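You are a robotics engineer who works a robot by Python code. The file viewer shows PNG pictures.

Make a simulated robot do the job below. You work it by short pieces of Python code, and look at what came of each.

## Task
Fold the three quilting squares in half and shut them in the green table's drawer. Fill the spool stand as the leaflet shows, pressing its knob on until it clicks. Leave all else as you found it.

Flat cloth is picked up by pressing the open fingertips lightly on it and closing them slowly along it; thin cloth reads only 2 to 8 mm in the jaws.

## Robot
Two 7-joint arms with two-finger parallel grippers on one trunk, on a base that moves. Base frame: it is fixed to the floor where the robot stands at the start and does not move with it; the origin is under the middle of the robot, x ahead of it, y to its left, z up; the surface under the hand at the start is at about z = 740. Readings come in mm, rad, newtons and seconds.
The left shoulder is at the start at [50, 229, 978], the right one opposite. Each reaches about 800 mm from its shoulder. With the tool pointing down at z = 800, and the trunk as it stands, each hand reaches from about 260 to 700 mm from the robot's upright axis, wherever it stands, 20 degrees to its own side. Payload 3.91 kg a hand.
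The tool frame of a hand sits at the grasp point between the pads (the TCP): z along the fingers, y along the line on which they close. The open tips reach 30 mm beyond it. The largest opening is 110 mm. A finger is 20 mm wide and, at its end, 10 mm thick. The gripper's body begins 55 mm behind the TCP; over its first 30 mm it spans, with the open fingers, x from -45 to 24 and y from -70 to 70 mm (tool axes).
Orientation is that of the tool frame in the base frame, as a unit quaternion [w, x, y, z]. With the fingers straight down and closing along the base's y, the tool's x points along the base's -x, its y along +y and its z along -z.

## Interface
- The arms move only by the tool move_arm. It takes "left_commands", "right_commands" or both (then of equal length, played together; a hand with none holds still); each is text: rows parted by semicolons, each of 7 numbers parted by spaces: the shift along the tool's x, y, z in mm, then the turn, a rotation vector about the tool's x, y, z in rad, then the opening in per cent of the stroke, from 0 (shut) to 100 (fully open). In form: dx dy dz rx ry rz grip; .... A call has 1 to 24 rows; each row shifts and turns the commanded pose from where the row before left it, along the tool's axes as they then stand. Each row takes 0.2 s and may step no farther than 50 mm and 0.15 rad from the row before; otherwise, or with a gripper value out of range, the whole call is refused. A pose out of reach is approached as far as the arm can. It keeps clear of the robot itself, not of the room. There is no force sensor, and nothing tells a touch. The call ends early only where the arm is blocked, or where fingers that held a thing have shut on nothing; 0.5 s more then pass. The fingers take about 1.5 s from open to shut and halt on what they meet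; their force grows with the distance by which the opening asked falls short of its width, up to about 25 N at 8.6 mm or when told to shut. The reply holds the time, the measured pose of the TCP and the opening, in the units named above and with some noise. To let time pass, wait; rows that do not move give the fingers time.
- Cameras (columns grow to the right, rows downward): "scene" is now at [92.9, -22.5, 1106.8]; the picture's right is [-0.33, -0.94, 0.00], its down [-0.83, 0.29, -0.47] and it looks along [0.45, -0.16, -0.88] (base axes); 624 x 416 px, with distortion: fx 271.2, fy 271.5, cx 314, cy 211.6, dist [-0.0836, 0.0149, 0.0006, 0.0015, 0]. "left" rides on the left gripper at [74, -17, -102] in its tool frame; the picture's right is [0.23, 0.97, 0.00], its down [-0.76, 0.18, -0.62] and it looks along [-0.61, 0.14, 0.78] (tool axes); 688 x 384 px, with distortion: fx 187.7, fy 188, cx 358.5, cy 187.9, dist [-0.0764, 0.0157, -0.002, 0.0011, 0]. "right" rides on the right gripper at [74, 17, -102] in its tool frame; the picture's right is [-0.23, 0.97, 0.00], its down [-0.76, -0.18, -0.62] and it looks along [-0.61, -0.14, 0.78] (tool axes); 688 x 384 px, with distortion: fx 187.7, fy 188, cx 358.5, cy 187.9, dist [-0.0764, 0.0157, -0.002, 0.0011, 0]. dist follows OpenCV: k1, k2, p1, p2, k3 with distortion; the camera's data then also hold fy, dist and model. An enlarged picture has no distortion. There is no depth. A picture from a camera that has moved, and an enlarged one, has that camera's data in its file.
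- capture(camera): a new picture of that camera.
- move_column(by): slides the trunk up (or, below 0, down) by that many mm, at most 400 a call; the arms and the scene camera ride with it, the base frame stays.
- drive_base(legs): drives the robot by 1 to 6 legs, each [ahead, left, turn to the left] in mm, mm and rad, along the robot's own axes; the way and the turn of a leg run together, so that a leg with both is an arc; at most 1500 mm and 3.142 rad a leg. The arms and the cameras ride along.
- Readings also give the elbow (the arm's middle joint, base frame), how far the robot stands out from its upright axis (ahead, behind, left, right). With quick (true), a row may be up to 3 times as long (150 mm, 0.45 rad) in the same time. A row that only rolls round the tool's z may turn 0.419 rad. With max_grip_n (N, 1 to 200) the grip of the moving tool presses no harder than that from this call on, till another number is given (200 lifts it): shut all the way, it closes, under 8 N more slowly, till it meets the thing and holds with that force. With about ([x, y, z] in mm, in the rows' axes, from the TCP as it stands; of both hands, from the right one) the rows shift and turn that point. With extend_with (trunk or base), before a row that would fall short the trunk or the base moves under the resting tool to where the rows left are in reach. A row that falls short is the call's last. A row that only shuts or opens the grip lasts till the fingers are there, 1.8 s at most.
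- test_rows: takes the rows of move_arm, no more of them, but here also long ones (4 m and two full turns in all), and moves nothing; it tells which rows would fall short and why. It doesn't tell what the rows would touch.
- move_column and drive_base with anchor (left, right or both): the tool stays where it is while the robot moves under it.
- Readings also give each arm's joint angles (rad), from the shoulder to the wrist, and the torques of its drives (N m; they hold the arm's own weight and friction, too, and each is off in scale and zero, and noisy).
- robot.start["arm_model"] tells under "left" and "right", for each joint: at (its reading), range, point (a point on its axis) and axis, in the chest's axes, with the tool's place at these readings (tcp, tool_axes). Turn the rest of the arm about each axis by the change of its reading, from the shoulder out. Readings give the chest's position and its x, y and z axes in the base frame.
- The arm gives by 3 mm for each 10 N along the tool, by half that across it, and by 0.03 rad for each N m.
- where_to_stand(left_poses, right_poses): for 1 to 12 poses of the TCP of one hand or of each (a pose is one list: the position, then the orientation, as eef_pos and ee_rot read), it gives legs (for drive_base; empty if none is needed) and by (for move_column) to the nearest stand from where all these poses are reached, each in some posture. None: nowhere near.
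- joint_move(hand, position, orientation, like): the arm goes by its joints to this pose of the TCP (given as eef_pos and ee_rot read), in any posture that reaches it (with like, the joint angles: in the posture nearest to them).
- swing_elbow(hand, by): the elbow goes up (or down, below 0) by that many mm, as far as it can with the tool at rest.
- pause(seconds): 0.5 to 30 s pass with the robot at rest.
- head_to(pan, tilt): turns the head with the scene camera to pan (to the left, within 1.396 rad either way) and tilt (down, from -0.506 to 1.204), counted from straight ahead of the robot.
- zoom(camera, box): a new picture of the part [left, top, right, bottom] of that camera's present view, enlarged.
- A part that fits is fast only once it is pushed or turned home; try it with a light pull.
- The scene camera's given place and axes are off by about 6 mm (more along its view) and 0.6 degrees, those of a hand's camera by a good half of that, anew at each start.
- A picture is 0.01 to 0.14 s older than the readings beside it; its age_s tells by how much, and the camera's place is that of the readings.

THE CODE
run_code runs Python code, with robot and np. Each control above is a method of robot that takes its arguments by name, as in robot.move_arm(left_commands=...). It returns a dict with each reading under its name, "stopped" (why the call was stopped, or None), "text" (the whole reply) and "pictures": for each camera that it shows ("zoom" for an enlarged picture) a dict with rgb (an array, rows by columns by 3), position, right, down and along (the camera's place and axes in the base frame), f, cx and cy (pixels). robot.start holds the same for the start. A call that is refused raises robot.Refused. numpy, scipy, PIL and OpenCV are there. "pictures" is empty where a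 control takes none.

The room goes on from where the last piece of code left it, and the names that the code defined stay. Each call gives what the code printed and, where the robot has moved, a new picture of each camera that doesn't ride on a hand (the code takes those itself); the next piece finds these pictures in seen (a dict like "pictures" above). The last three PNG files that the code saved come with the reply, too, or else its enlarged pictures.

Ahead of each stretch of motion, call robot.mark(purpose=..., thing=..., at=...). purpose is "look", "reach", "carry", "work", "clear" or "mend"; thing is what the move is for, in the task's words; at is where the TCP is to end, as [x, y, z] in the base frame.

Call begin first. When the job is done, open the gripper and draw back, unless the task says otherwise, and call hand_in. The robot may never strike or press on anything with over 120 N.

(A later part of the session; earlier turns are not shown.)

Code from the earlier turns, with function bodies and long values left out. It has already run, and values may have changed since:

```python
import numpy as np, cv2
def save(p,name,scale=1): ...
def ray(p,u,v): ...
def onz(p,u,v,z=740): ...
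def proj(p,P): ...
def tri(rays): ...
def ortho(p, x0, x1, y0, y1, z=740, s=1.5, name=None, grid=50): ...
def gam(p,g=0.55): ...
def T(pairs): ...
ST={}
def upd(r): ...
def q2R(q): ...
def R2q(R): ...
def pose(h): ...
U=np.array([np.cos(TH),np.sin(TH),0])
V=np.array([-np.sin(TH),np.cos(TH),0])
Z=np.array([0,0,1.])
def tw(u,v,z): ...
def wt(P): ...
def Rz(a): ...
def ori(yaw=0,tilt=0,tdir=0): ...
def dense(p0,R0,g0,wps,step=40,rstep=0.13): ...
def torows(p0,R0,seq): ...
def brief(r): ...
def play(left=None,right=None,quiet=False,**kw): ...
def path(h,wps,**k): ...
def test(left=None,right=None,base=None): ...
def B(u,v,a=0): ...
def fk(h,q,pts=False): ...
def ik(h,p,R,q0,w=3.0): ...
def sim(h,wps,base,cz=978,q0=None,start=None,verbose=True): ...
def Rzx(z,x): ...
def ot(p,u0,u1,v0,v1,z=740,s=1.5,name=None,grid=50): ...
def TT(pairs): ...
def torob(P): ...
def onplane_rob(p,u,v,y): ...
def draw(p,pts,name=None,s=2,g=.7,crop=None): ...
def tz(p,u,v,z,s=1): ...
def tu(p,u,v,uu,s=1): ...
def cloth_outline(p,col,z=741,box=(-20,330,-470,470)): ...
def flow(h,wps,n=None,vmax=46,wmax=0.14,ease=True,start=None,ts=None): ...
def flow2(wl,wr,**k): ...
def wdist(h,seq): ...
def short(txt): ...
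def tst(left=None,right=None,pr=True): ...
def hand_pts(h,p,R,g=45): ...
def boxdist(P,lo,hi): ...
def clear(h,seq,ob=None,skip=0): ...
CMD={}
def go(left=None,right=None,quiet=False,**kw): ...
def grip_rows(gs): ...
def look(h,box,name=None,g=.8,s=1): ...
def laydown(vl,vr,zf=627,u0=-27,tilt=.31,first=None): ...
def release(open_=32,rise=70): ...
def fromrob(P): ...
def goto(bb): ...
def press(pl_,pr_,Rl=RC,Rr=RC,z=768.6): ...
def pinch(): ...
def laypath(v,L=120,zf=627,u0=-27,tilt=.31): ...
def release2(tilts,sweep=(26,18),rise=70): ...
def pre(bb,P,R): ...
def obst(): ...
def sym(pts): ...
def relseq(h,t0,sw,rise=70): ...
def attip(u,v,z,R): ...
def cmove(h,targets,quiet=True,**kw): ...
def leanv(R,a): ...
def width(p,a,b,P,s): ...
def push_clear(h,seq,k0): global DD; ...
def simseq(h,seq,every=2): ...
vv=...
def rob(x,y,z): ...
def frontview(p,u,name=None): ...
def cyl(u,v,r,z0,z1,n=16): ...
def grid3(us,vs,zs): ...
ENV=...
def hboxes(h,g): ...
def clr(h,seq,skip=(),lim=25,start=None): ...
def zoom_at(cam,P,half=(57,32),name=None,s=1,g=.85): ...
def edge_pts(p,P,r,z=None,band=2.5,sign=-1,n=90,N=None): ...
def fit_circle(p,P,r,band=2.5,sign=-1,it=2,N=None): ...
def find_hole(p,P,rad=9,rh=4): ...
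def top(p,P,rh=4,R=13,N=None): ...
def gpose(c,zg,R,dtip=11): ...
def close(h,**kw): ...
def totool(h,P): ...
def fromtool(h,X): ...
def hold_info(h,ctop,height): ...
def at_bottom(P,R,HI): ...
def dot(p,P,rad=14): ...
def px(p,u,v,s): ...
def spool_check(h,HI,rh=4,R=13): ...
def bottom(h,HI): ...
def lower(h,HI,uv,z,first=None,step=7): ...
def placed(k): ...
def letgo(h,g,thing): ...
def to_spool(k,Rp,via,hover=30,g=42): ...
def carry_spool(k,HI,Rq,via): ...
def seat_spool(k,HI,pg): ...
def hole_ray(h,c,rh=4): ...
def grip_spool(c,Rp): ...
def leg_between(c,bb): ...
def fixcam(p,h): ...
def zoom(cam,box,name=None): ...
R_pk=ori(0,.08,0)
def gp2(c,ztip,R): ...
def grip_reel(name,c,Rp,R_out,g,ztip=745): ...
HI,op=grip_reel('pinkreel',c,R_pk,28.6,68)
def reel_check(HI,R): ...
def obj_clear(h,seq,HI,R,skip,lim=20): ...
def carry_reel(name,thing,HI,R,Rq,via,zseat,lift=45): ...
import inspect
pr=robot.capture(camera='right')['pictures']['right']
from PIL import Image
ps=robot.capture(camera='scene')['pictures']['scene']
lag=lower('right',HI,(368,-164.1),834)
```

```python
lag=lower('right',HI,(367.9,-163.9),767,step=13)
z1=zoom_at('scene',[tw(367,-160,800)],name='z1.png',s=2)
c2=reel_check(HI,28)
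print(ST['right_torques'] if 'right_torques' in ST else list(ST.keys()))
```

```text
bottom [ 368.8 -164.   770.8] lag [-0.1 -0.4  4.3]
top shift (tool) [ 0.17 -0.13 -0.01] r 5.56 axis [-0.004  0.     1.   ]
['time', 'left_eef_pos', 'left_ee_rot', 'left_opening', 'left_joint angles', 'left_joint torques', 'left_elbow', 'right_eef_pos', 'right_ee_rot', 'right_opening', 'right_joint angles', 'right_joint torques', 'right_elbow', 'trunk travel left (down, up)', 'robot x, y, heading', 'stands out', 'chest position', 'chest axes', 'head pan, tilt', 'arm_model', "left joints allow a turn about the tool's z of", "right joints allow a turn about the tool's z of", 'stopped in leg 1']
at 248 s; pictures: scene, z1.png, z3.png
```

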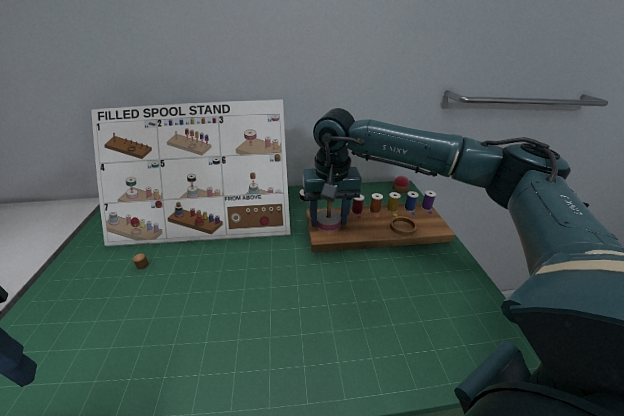

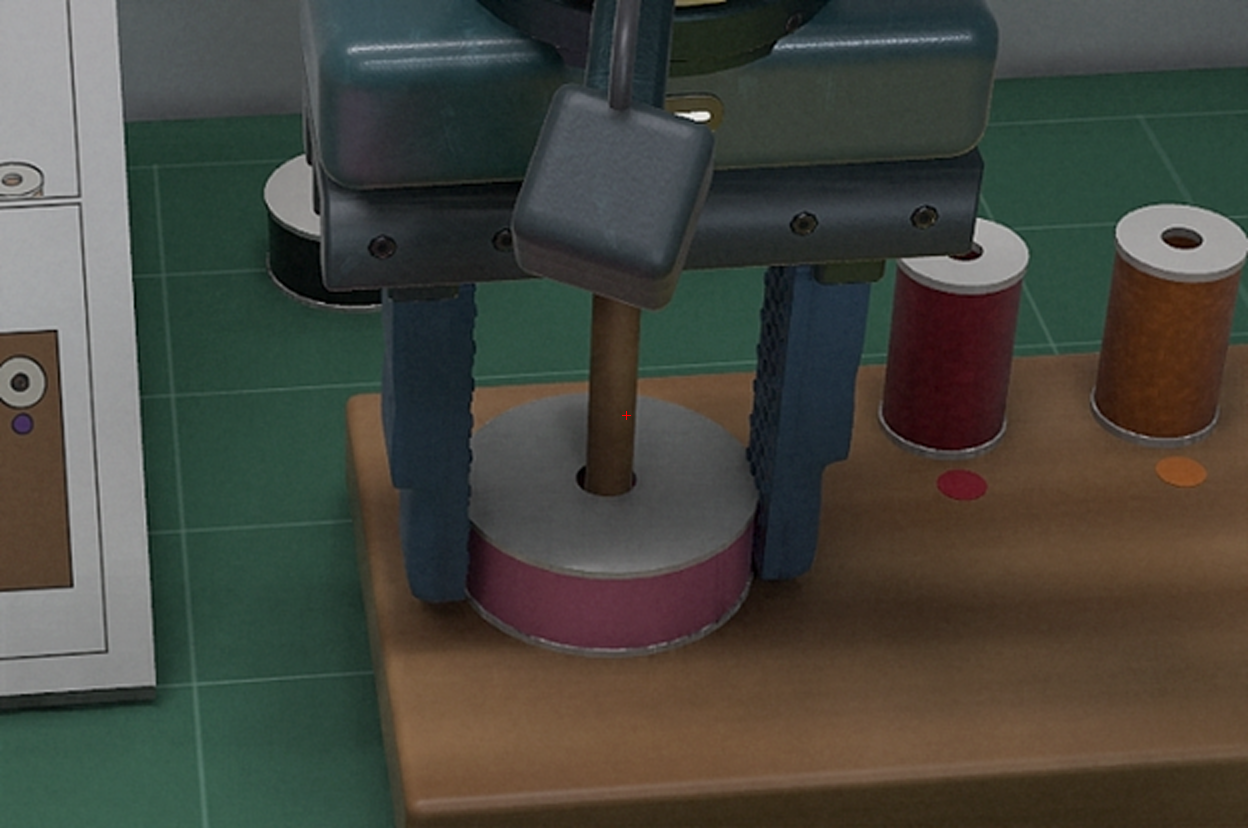

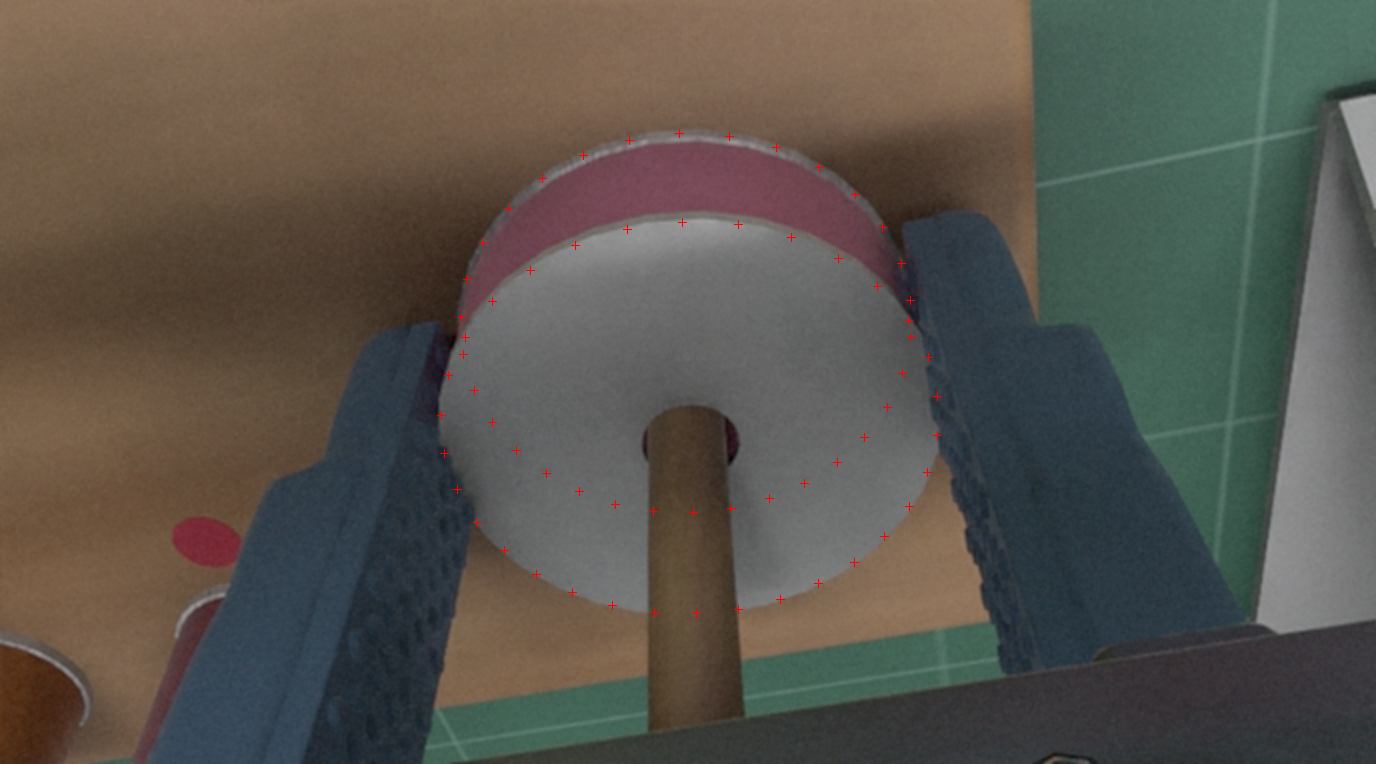

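```python
ENV.pop('pinkreel',None); ENV['stack']=cyl(368,-164,28,769,790,24)
print(wt(ENV['teal'].mean(0)),wt(ENV['black'].mean(0)),wt(ENV['tall'].mean(0)),ENV['tall'][:,2].max())
ct=tw(541.5,-205,763)
p0,R0,_=CMD['right']
for yaw,tl in[(0,.15),(0,.2),(-.1,.2),(0,.25)]:
    Rp=ori(yaw,tl,yaw); g=(49.4+16)/1.1
    hov=gp2(ct,745,Rp)-Rp[:,2]*55
    wps=[(p0+Z*3.5+Z*60,R0,62),(p0+Z*92+U*22,R0,62),(hov+Z*38-U*22,Rp,g),(hov,Rp,g)]
    sr=flow('right',wps,start=(p0+Z*3.5,R0,62),vmax=38)
    full=sr+[(gp2(ct,745,Rp),Rp,g)]
    print(yaw,tl,len(sr),clr('right',full,skip=['board','stack'],start=(p0+Z*3.5,R0,62)),tst(right=full)[:150])
```

```text
[ 541.   -199.    754.25] [ 519.   -124.    754.25] [ 367.5        -164.8         807.76470588] 844.0
every row is in reach
0 0.15 9 {'tall': 18, 'red': 23, 'teal': 2, 'black': 13} every row is in reach
every row is in reach
0 0.2 9 {'tall': 17, 'red': 23, 'teal': 2, 'black': 13} every row is in reach
every row is in reach
-0.1 0.2 9 {'tall': 17, 'red': 23, 'teal': 2, 'black': 13} every row is in reach
every row is in reach
0 0.25 8 {'tall': 18, 'red': 23, 'teal': 2, 'black': 13} every row is in reach
at 248 s; pictures: scene
```

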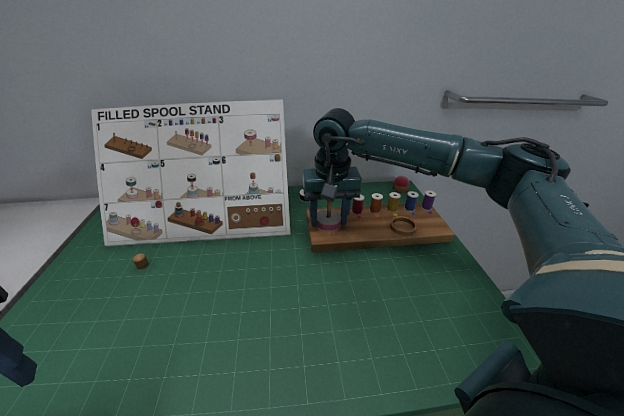

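```python
letgo('right',62,'pink reel')
p0,R0,_=CMD['right']
Rp=ori(0,.17,0); g=(49.4+18)/1.1
hov=gp2(ct,745,Rp)-Rp[:,2]*55
robot.mark(purpose="reach",thing="teal reel",at=gp2(ct,745,Rp).tolist())
wps=[(p0+Z*60,R0,62),(p0+Z*92+U*22,R0,62),(hov+Z*38-U*22,Rp,g),(hov,Rp,g)]
sr=flow('right',wps,start=CMD['right'],vmax=38)
print(clr('right',sr,skip=['board','stack'],start=CMD['right']))
cmove('right',sr)
z=zoom_at('right',[ct],half=(72,40),name='z2.png',s=2)
c,rr=top(z,ct,rh=5.5,R=24.7)
zoom_at('scene',[tw(367,-160,800)],name='z1.png',s=2);
```

```text
{'tall': 18, 'red': 23}
 flange [ 541.   -206.98  763.  ] r 24.51 e 0.06 n 90 | hole [ 541.17 -207.    763.  ] r 5.50 e 0.02
at 251 s; pictures: scene, z2.png, z1.png
```

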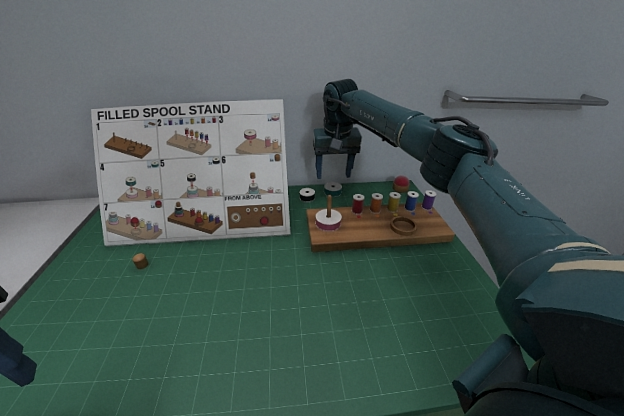

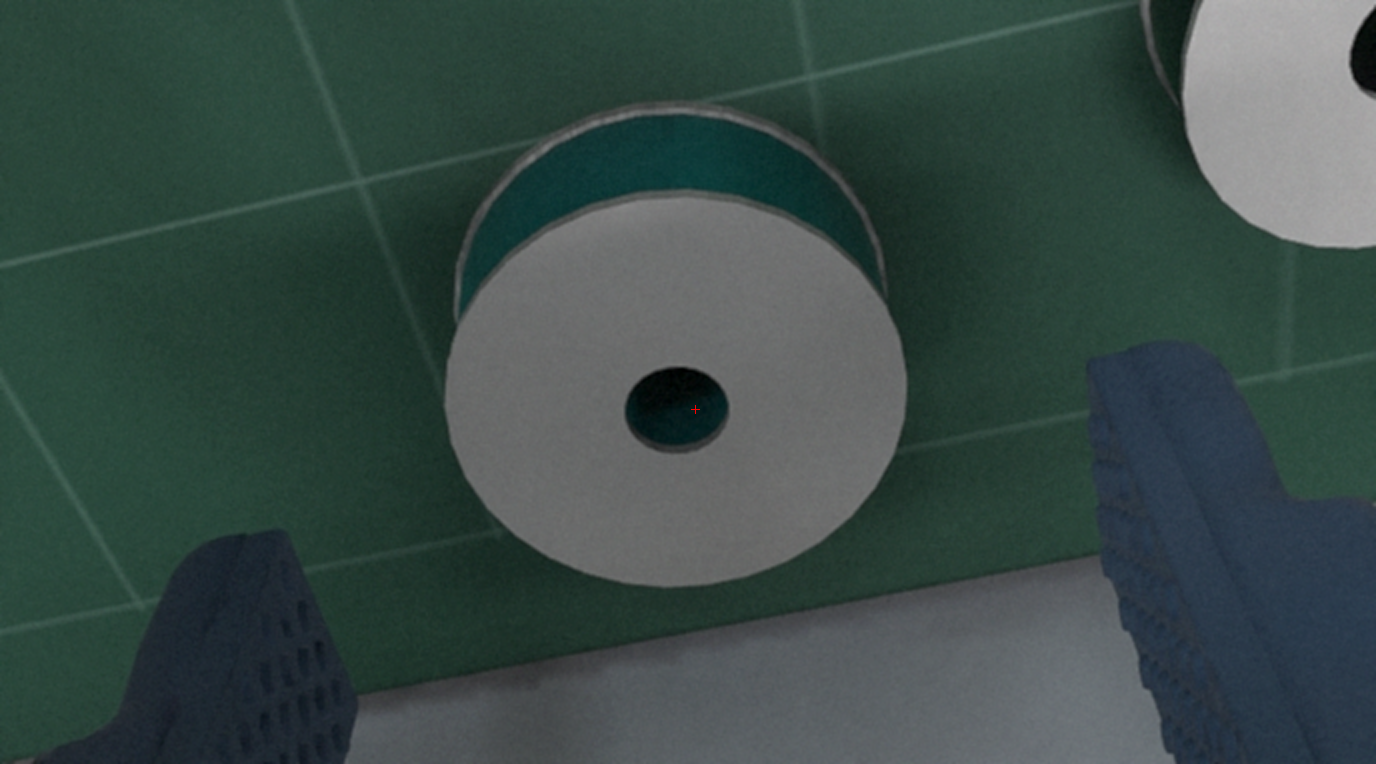

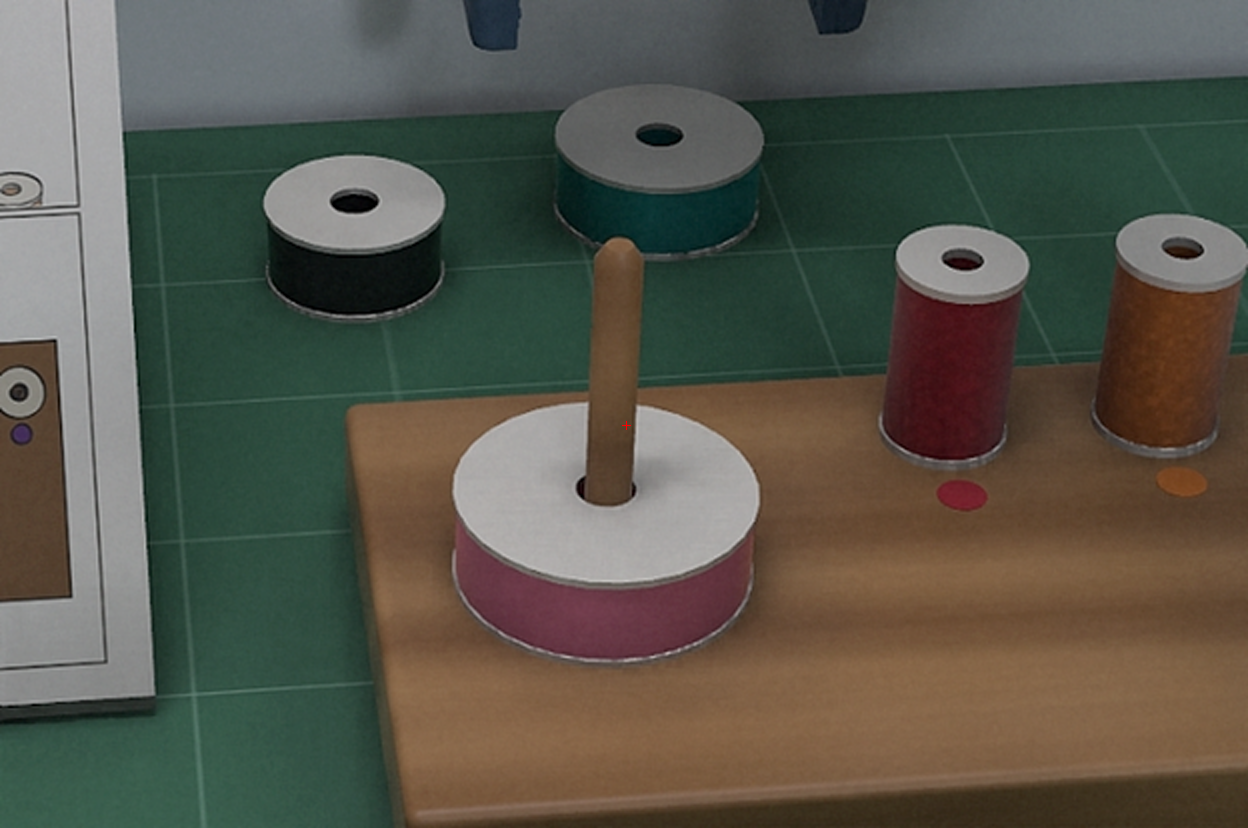

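```python
def grip_reel(name,c,Rp,R_out,g,ztip=745):
    r0,ca,ra=hole_ray('right',c,5.5)
    sr=flow('right',[(gp2(ca,ztip,Rp)-Rp[:,1]*2.2,Rp,g)],vmax=16,start=CMD['right']); ENV[name]=cyl(*wt(ca-Rp[:,1]*2.2)[:2],R_out,742,763,24); print(clr('right',sr,start=CMD['right'],lim=30))
    cmove('right',sr); print('lag',(pose('right')[0]-CMD['right'][0]).round(1))
    r1,cb,rb=hole_ray('right',ca,5.5); P,e=tri([r0,r1]); print('tri',wt(P).round(2),np.round(e,2),'radii %.3f %.3f'%(ra,rb))
    zt=float(np.clip(P[2],759,765)); o,d=r1; c=o+d*(zt-o[2])/d[2]
    r=close('right'); _,c1,_=hole_ray('right',c,5.5)
    HI=hold_info('right',c1,zt-742); print('top in tool',HI['top'].round(2),'H',round(HI['H'],1)); return HI,r['right_opening']
post_ref=zoom_at('scene',[tw(367,-160,800)])
HI,op=grip_reel('teal',c,Rp,24.6,g)
HI['H']=19.5
reel_check(HI,24.6);
```

```text
{'teal': 8, 'black': 16}
lag [-0.2 -0.3 -0.2]
tri [ 542.64 -207.41  760.84] [0.16 0.16] radii 5.534 5.484
opening 48.8
top in tool [-3.07  2.09 14.19] H 18.8
top shift (tool) [ 0.1  -0.04 -0.02] r 5.56 axis [0. 0. 1.]
at 254 s; pictures: scene, z3.png
```

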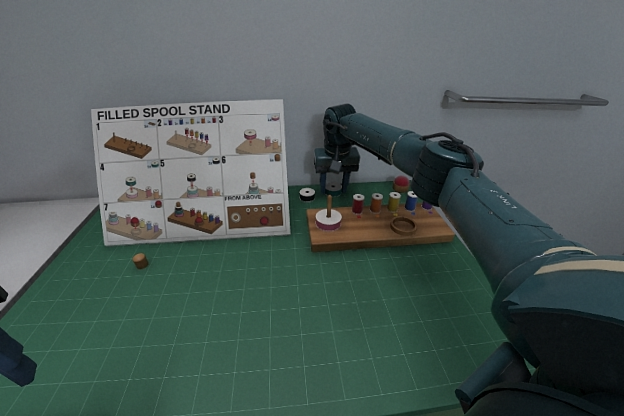

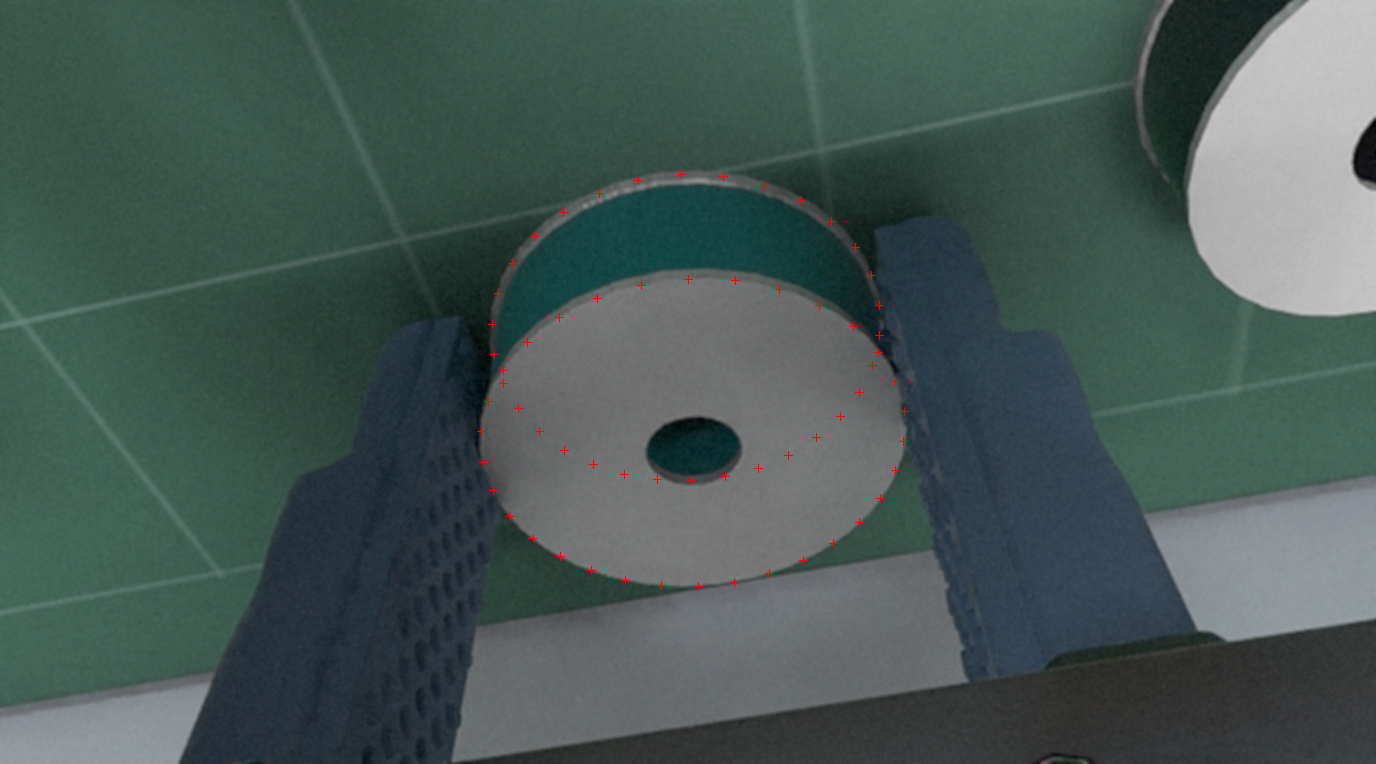

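```python
def refine_top(HI,R,n=4,rh=5.51):
    h='right'; N=pose(h)[1]@HI['ax']; out=[]
    for i in range(n):
        ct=fromtool(h,HI['top']); z=zoom_at(h,[ct]); c2,r2,e2,_=fit_circle(z,ct,5.5,band=1.5,sign=1,N=N); o=np.array(z['position'])
        out.append(np.r_[totool(h,o+(c2-o)*rh/r2),r2])
    out=np.array(out); print(out.round(2)); return out[:,:3].mean(0)
t2=refine_top(HI,24.6)
HI['top']=(HI['top']+t2)/2; print(HI['top'])
POST=np.array([367.5,-164.5])
Rq=ori(0,.17,0)
pg=carry_reel('teal','teal reel',HI,24.6,Rq,[((500,-198,842),Rq),((420,-174,862),Rq)],789.5)
print(pg)
```

```text
[[-1.54  2.42 11.94  5.61]
 [-1.52  2.42 11.9   5.62]
 [-1.52  2.42 11.91  5.62]
 [-1.53  2.42 11.93  5.62]]
[-2.29807153  2.2535264  13.05323945]
9 {'tall': 18} {'tall': 9}
every row is in reach
dot [ 387.07 -239.84  767.3 ] 4.97 off [1.14 0.2 ]
top shift (tool) [-0.05 -0.16  0.01] r 5.50 axis [ 0.004 -0.002  1.   ]
bottom [ 367.98 -165.46  853.21]
[ 368.6366047  -164.30154332]
at 256 s; pictures: scene, z3.png, z1.png
```

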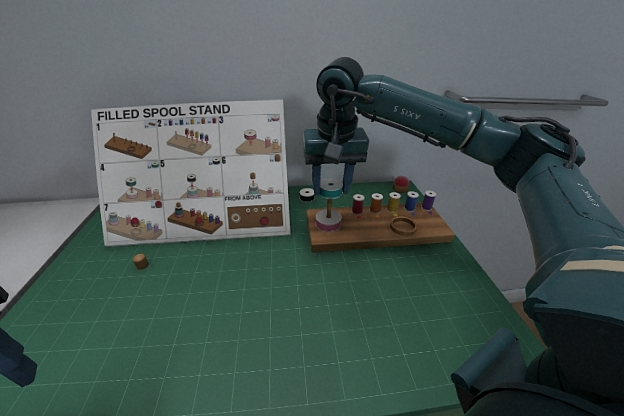

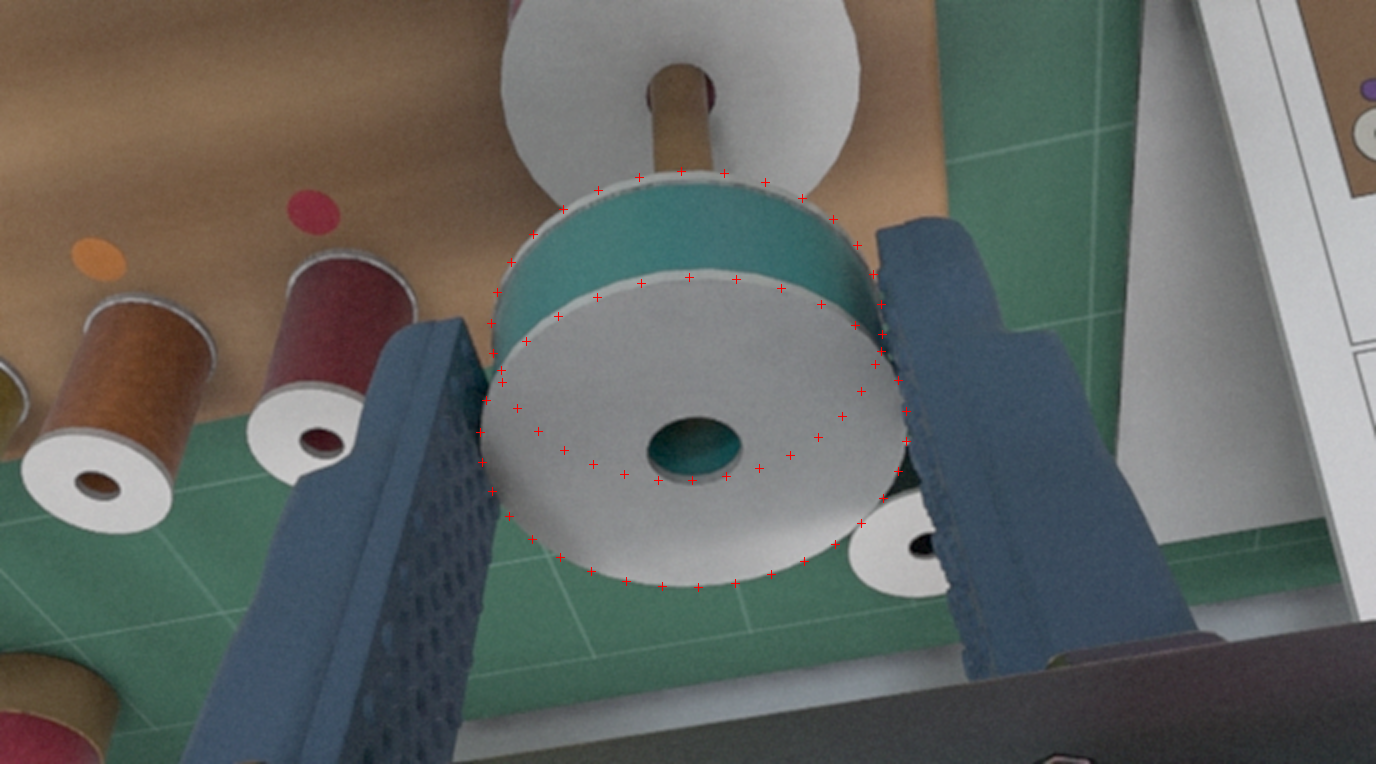

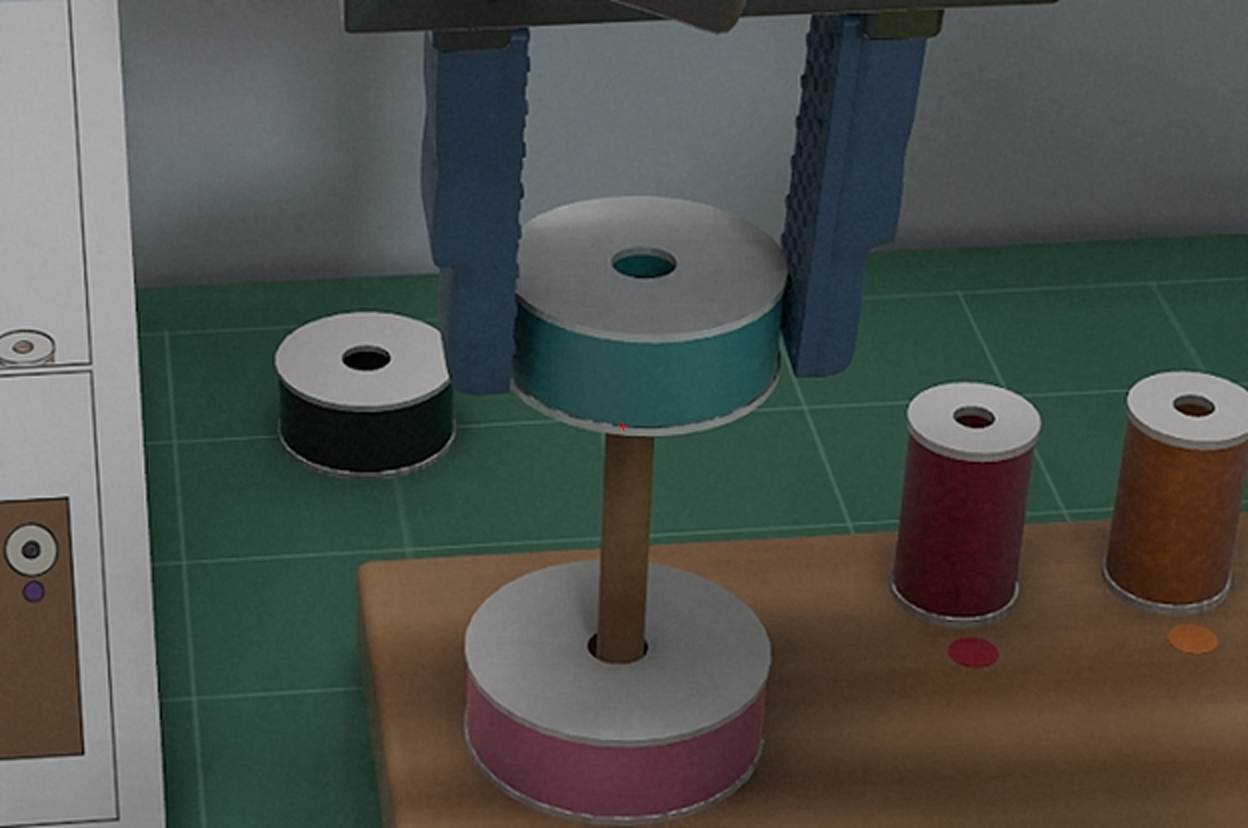

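```python
lag=lower('right',HI,(368.4,-164.3),834)
if lag[2]<1.5:
    lag=lower('right',HI,(368.0,-164.3),788.5,step=12)
z1=zoom_at('scene',[tw(367,-160,815)],name='z1.png',s=2)
c2=reel_check(HI,24.6)
```

```text
bottom [ 368.1 -164.   834.1] lag [ 0.2 -0.5  0.3]
bottom [ 367.9 -163.8  790.1] lag [-0.1  0.1  2. ]
top shift (tool) [ 0.31 -0.08 -0.05] r 5.55 axis [-0.004  0.     1.   ]
at 258 s; pictures: scene, z1.png, z3.png
```

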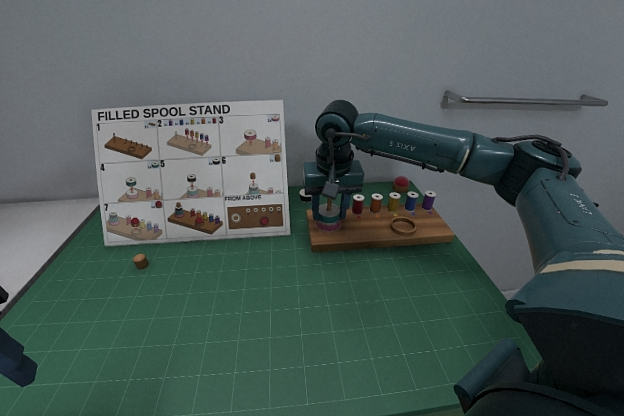

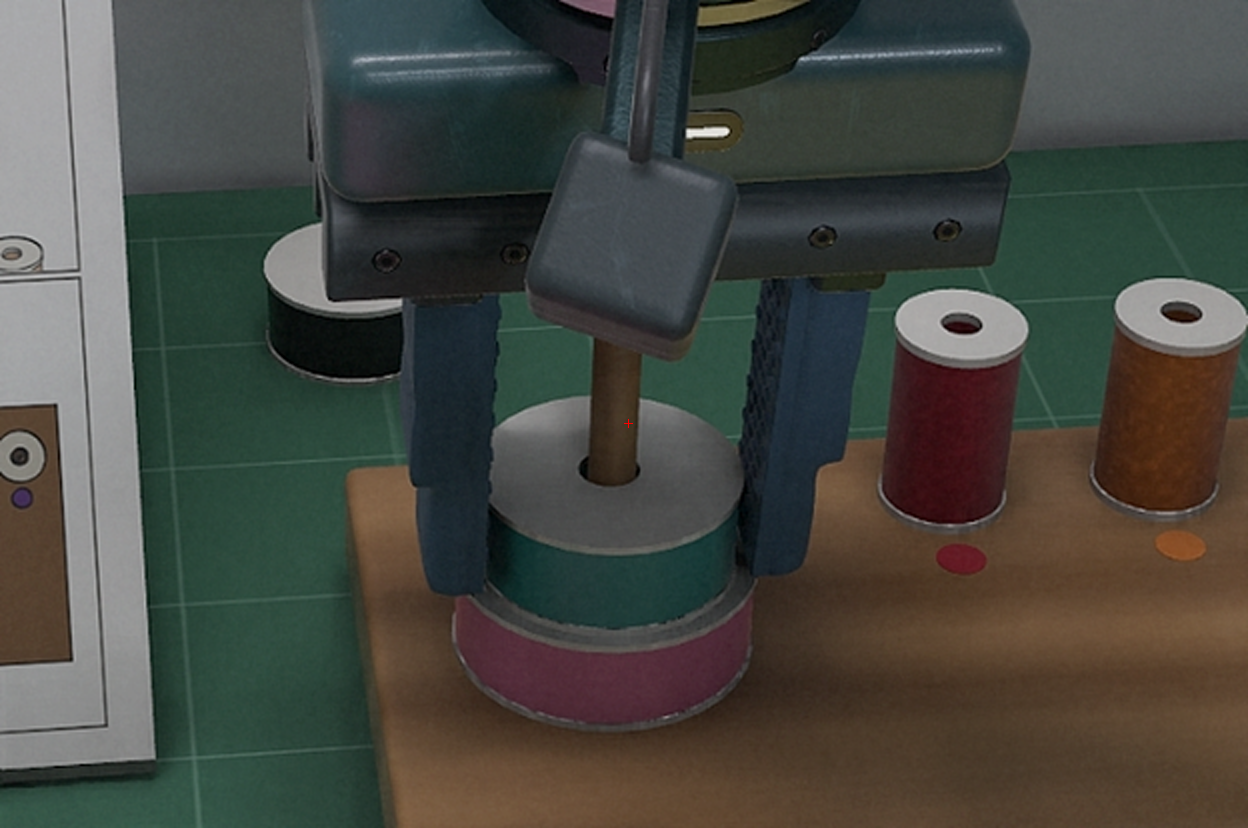

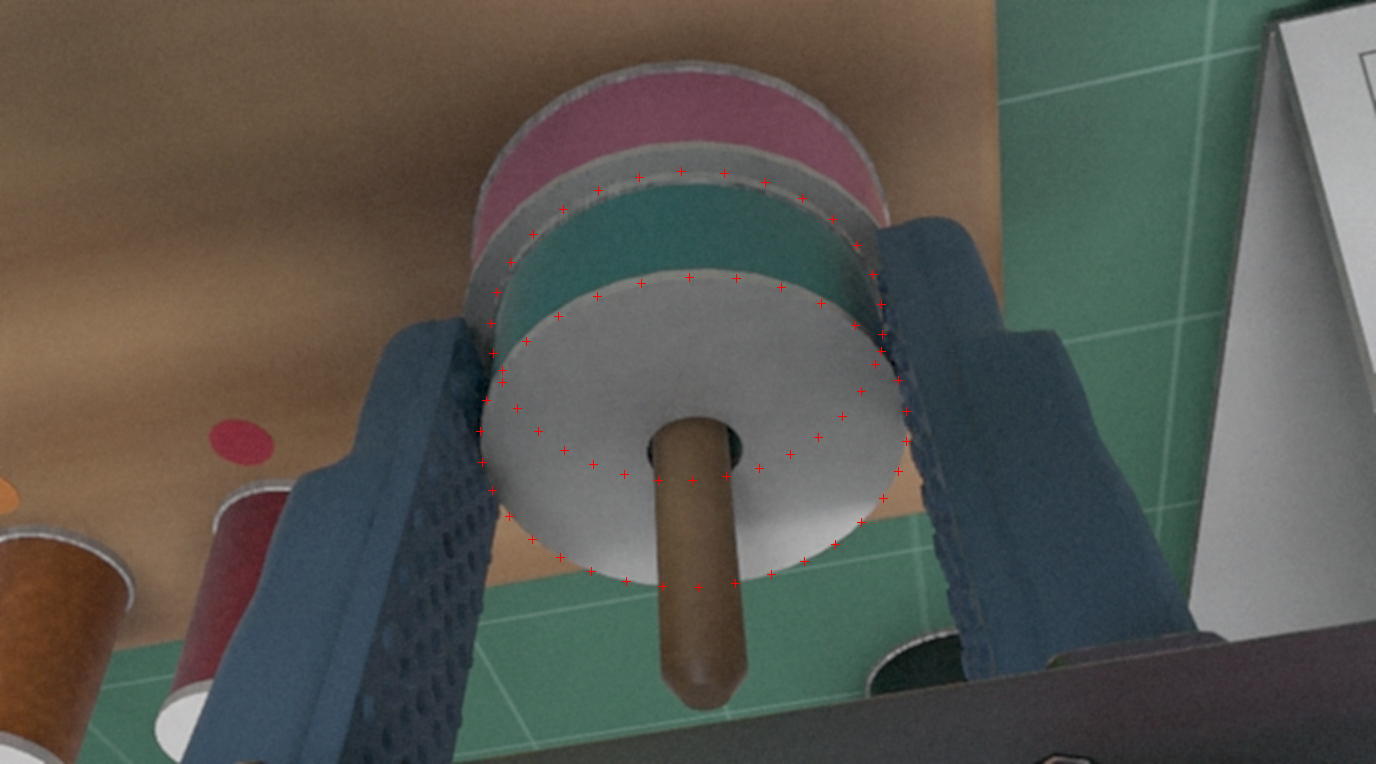

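```python
L=np.array([wt(p) for p in ENV['leaf']]); print(L.min(0),L.max(0),len(L))
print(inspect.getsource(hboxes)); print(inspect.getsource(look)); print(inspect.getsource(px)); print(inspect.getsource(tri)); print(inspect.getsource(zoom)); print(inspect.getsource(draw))
zA=zoom('right',[380,20,688,300]); Image.fromarray(gam(zA['rgb'],.8) if True else zA['rgb']).resize((zA['rgb'].shape[1]*2,zA['rgb'].shape[0]*2)).save('z1.png'); print(zA['rgb'].shape)
zt_=zoom_at('right',[tw(368,-164.2,838)],half=(40,22))
draw(zt_,[tw(368,-164.2,z) for z in (810,830,835,840,845,850)],'z2.png',s=2)
```

```text
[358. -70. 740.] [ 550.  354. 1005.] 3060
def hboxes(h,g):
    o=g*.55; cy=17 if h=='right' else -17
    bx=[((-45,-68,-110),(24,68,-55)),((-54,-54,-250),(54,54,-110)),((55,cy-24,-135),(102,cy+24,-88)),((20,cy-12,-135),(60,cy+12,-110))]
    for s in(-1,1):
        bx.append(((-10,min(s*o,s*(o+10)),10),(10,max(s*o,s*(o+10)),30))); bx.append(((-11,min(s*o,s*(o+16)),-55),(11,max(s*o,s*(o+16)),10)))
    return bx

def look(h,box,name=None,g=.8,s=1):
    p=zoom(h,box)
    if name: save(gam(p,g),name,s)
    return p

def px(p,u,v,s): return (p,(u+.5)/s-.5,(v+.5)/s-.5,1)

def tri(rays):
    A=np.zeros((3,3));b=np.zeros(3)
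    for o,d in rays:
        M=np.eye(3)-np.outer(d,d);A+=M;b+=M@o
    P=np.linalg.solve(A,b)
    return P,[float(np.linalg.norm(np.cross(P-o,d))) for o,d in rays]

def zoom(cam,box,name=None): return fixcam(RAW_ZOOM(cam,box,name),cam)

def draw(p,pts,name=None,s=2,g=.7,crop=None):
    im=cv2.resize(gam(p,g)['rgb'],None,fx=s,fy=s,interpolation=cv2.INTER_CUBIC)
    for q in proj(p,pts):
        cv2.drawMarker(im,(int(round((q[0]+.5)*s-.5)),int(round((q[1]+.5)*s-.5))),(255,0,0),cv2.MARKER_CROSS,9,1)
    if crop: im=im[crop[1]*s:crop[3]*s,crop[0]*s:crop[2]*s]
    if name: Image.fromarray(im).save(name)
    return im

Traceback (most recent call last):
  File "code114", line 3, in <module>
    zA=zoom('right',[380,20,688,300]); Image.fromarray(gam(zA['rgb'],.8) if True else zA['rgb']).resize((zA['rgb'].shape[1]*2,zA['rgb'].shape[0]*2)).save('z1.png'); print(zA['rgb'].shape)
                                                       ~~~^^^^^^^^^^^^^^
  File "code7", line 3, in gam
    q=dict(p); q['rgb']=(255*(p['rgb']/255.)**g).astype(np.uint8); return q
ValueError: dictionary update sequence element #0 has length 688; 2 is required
at 258 s; pictures: 638_zoom.png
```

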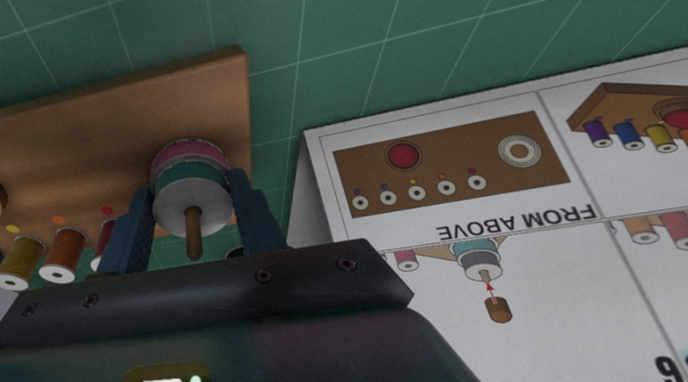

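```python
zA=zoom('right',[300,60,560,260])
pts=[tw(358+157*f,v,740+260*f) for f in (0,.2,.4,.5) for v in(-70,-77)]+[tw(u,v,741) for u in(400,450,500,550) for v in(-70,-77)]
draw(zA,pts,'z1.png',s=2)
zt_=zoom_at('right',[tw(368,-164.2,838)],half=(57,32))
draw(zt_,[tw(368,-164.2,z) for z in (810,830,835,840,845,850)],'z2.png',s=2)
print(np.unique((L[:,[0,2]]/20).round()*20,axis=0).tolist())
```

```text
[[360.0, 740.0], [360.0, 760.0], [380.0, 740.0], [380.0, 760.0], [380.0, 780.0], [400.0, 740.0], [400.0, 760.0], [400.0, 780.0], [400.0, 800.0], [400.0, 820.0], [420.0, 740.0], [420.0, 760.0], [420.0, 780.0], [420.0, 800.0], [420.0, 820.0], [420.0, 840.0], [420.0, 860.0], [440.0, 740.0], [440.0, 760.0], [440.0, 780.0], [440.0, 800.0], [440.0, 820.0], [440.0, 840.0], [440.0, 860.0], [440.0, 880.0], [440.0, 900.0], [460.0, 740.0], [460.0, 760.0], [460.0, 780.0], [460.0, 800.0], [460.0, 820.0], [460.0, 840.0], [460.0, 860.0], [460.0, 880.0], [460.0, 900.0], [460.0, 920.0], [480.0, 740.0], [480.0, 760.0], [480.0, 780.0], [480.0, 800.0], [480.0, 820.0], [480.0, 840.0], [480.0, 860.0], [480.0, 880.0], [480.0, 900.0], [480.0, 920.0], [480.0, 940.0], [480.0, 960.0], [500.0, 740.0], [500.0, 760.0], [500.0, 780.0], [500.0, 800.0], [500.0, 820.0], [500.0, 840.0], [500.0, 860.0], [500.0, 880.0], [500.0, 900.0], [500.0, 920.0], [500.0, 940.0], [500.0, 960.0], [500.0, 980.0], [500.0, 1000.0], [520.0, 740.0], [520.0, 760.0], [520.0, 780.0], [520.0, 800.0], [520.0, 820.0], [520.0, 840.0], [520.0, 860.0], [520.0, 880.0], [520.0, 900.0], [520.0, 920.0], [520.0, 940.0], [520.0, 960.0], [520.0, 980.0], [520.0, 1000.0], [540.0, 740.0], [540.0, 760.0], [540.0, 780.0], [540.0, 800.0], [540.0, 820.0], [540.0, 840.0], [540.0, 860.0], [540.0, 880.0], [560.0, 740.0]]
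at 258 s; pictures: z1.png, z2.png
```

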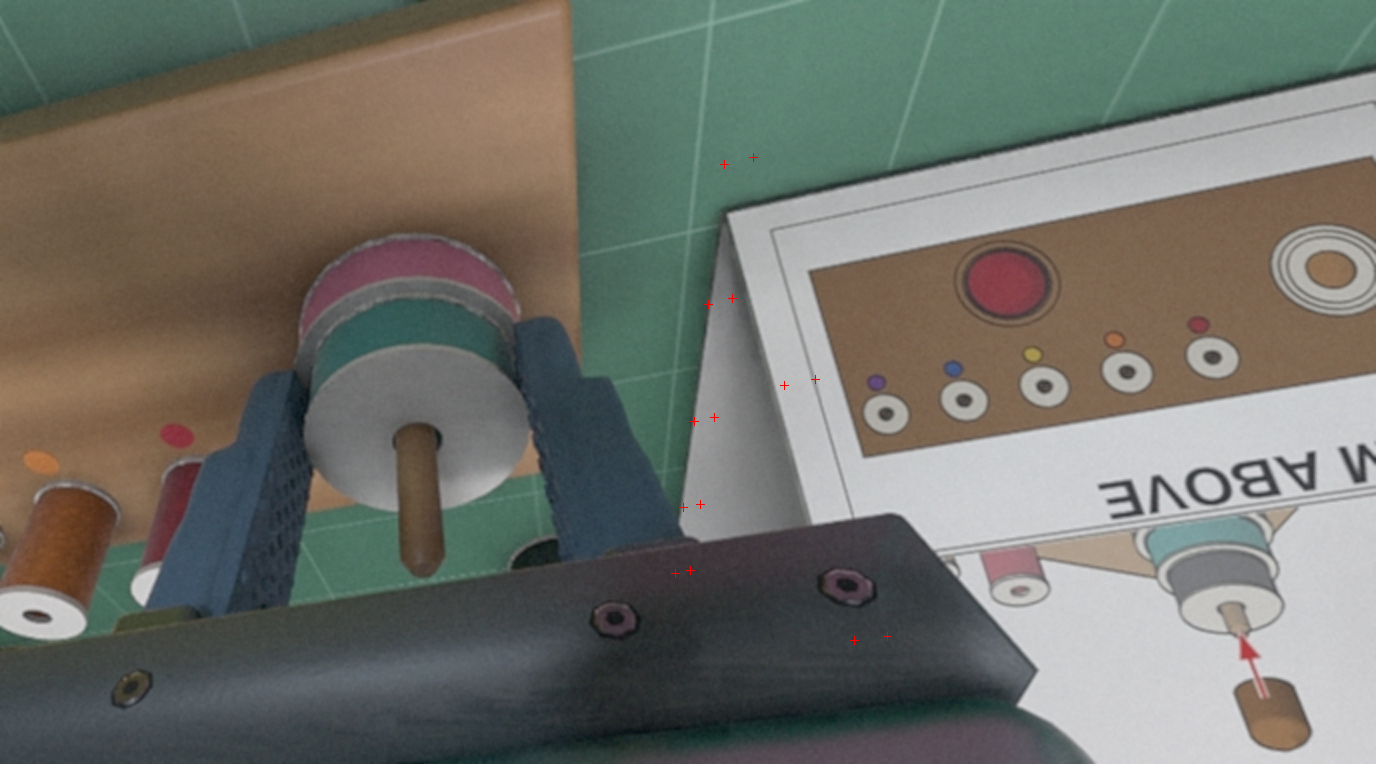

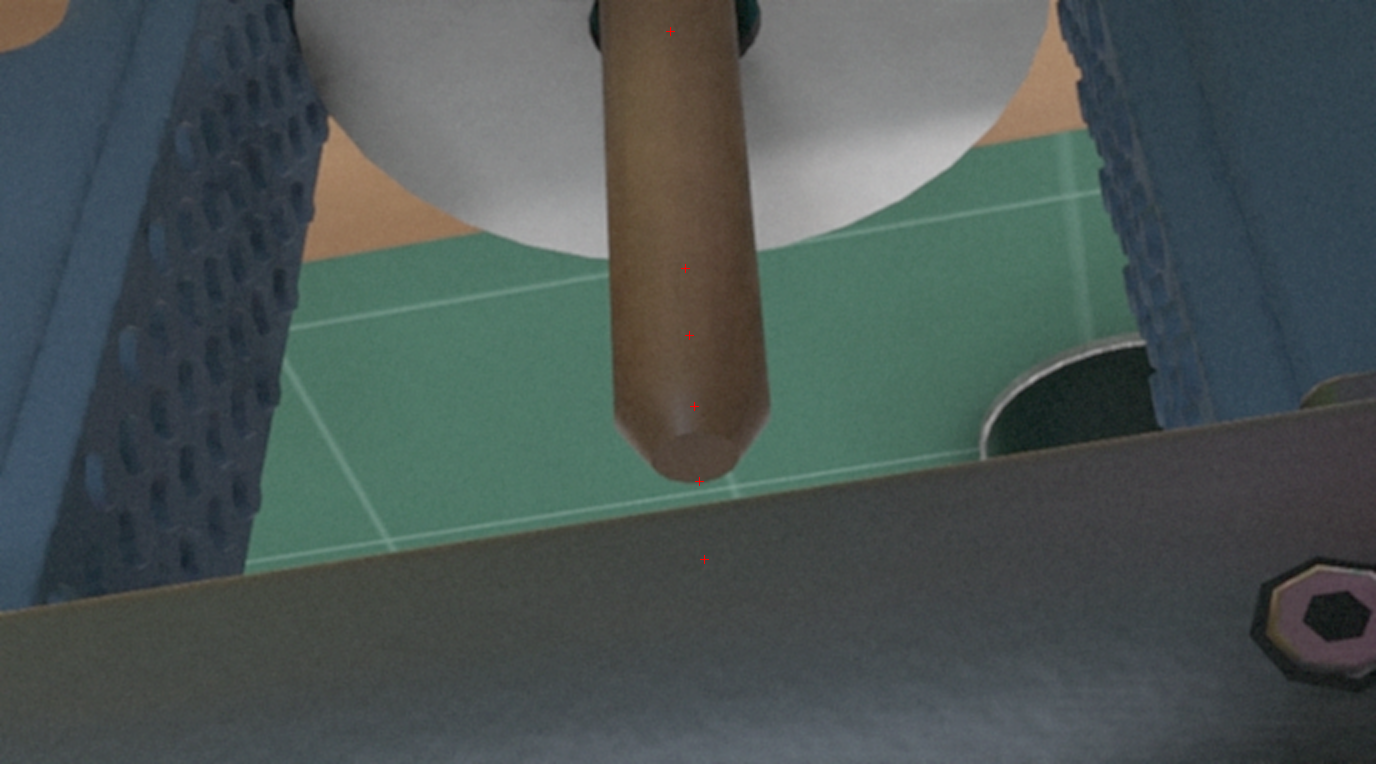

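```python
print(np.round(ST['right_joint angles'],2), ST["right joints allow a turn about the tool's z of"])
# leaflet: face plate and foot plate, in the right arm's frame
o_,d_=ray(*px(zA,727,212,2)) if 'ray' in globals() else (None,None)
Pc=o_+d_*(742-o_[2])/d_[2]; print('corner',wt(Pc).round(1))
o_,d_=ray(*px(zA,811,522,2)); vv=wt(Pc)[1]; t_=(vv-wt(o_)[1])/(d_@V); print('edge pt',wt(o_+d_*t_).round(1))
ps=robot.capture(camera='scene')['pictures']['scene']
zs=zoom('scene',[250,85,406,189+60]); 
draw(zs,[tw(372+ (z-742)*k,-70,z) for z in (742,870,1000) for k in(.5,.55,.6)],'z1.png',s=2)
```

```text
[ 1.53  1.05 -1.42  1.72 -1.73  1.61 -2.04] [5.061, -0.873]
Traceback (most recent call last):
  File "code116", line 3, in <module>
    o_,d_=ray(*px(zA,727,212,2)) if 'ray' in globals() else (None,None)
          ~~~^^^^^^^^^^^^^^^^^^^
TypeError: ray() takes 3 positional arguments but 4 were given
at 258 s; pictures: none, as the robot has not moved
```

```python
def rayp(p,u,v,s=2): return ray(p,(u+.5)/s-.5,(v+.5)/s-.5)
def onz(r,z): o,d=r; return o+d*(z-o[2])/d[2]
def onv(r,v): o,d=r; return o+d*(v-wt(o)[1])/(d@V)
Pc=onz(rayp(zA,727,212),743); print('corner',wt(Pc).round(1))
print('foot edge',wt(onz(rayp(zA,683,515),742)).round(1))
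print('edge pt',wt(onv(rayp(zA,811,522),wt(Pc)[1])).round(1))
zs=zoom('scene',[190,85,430,245]); 
draw(zs,[tw(372+ (z-742)*k,-70,z) for z in (742,870,1000) for k in(.45,.55)],'z1.png',s=2)
```

```text
corner [369.8 -75.9 743. ]
foot edge [504.3 -76.9 742. ]
edge pt [413.5 -75.9 816. ]
at 258 s; pictures: z1.png
```

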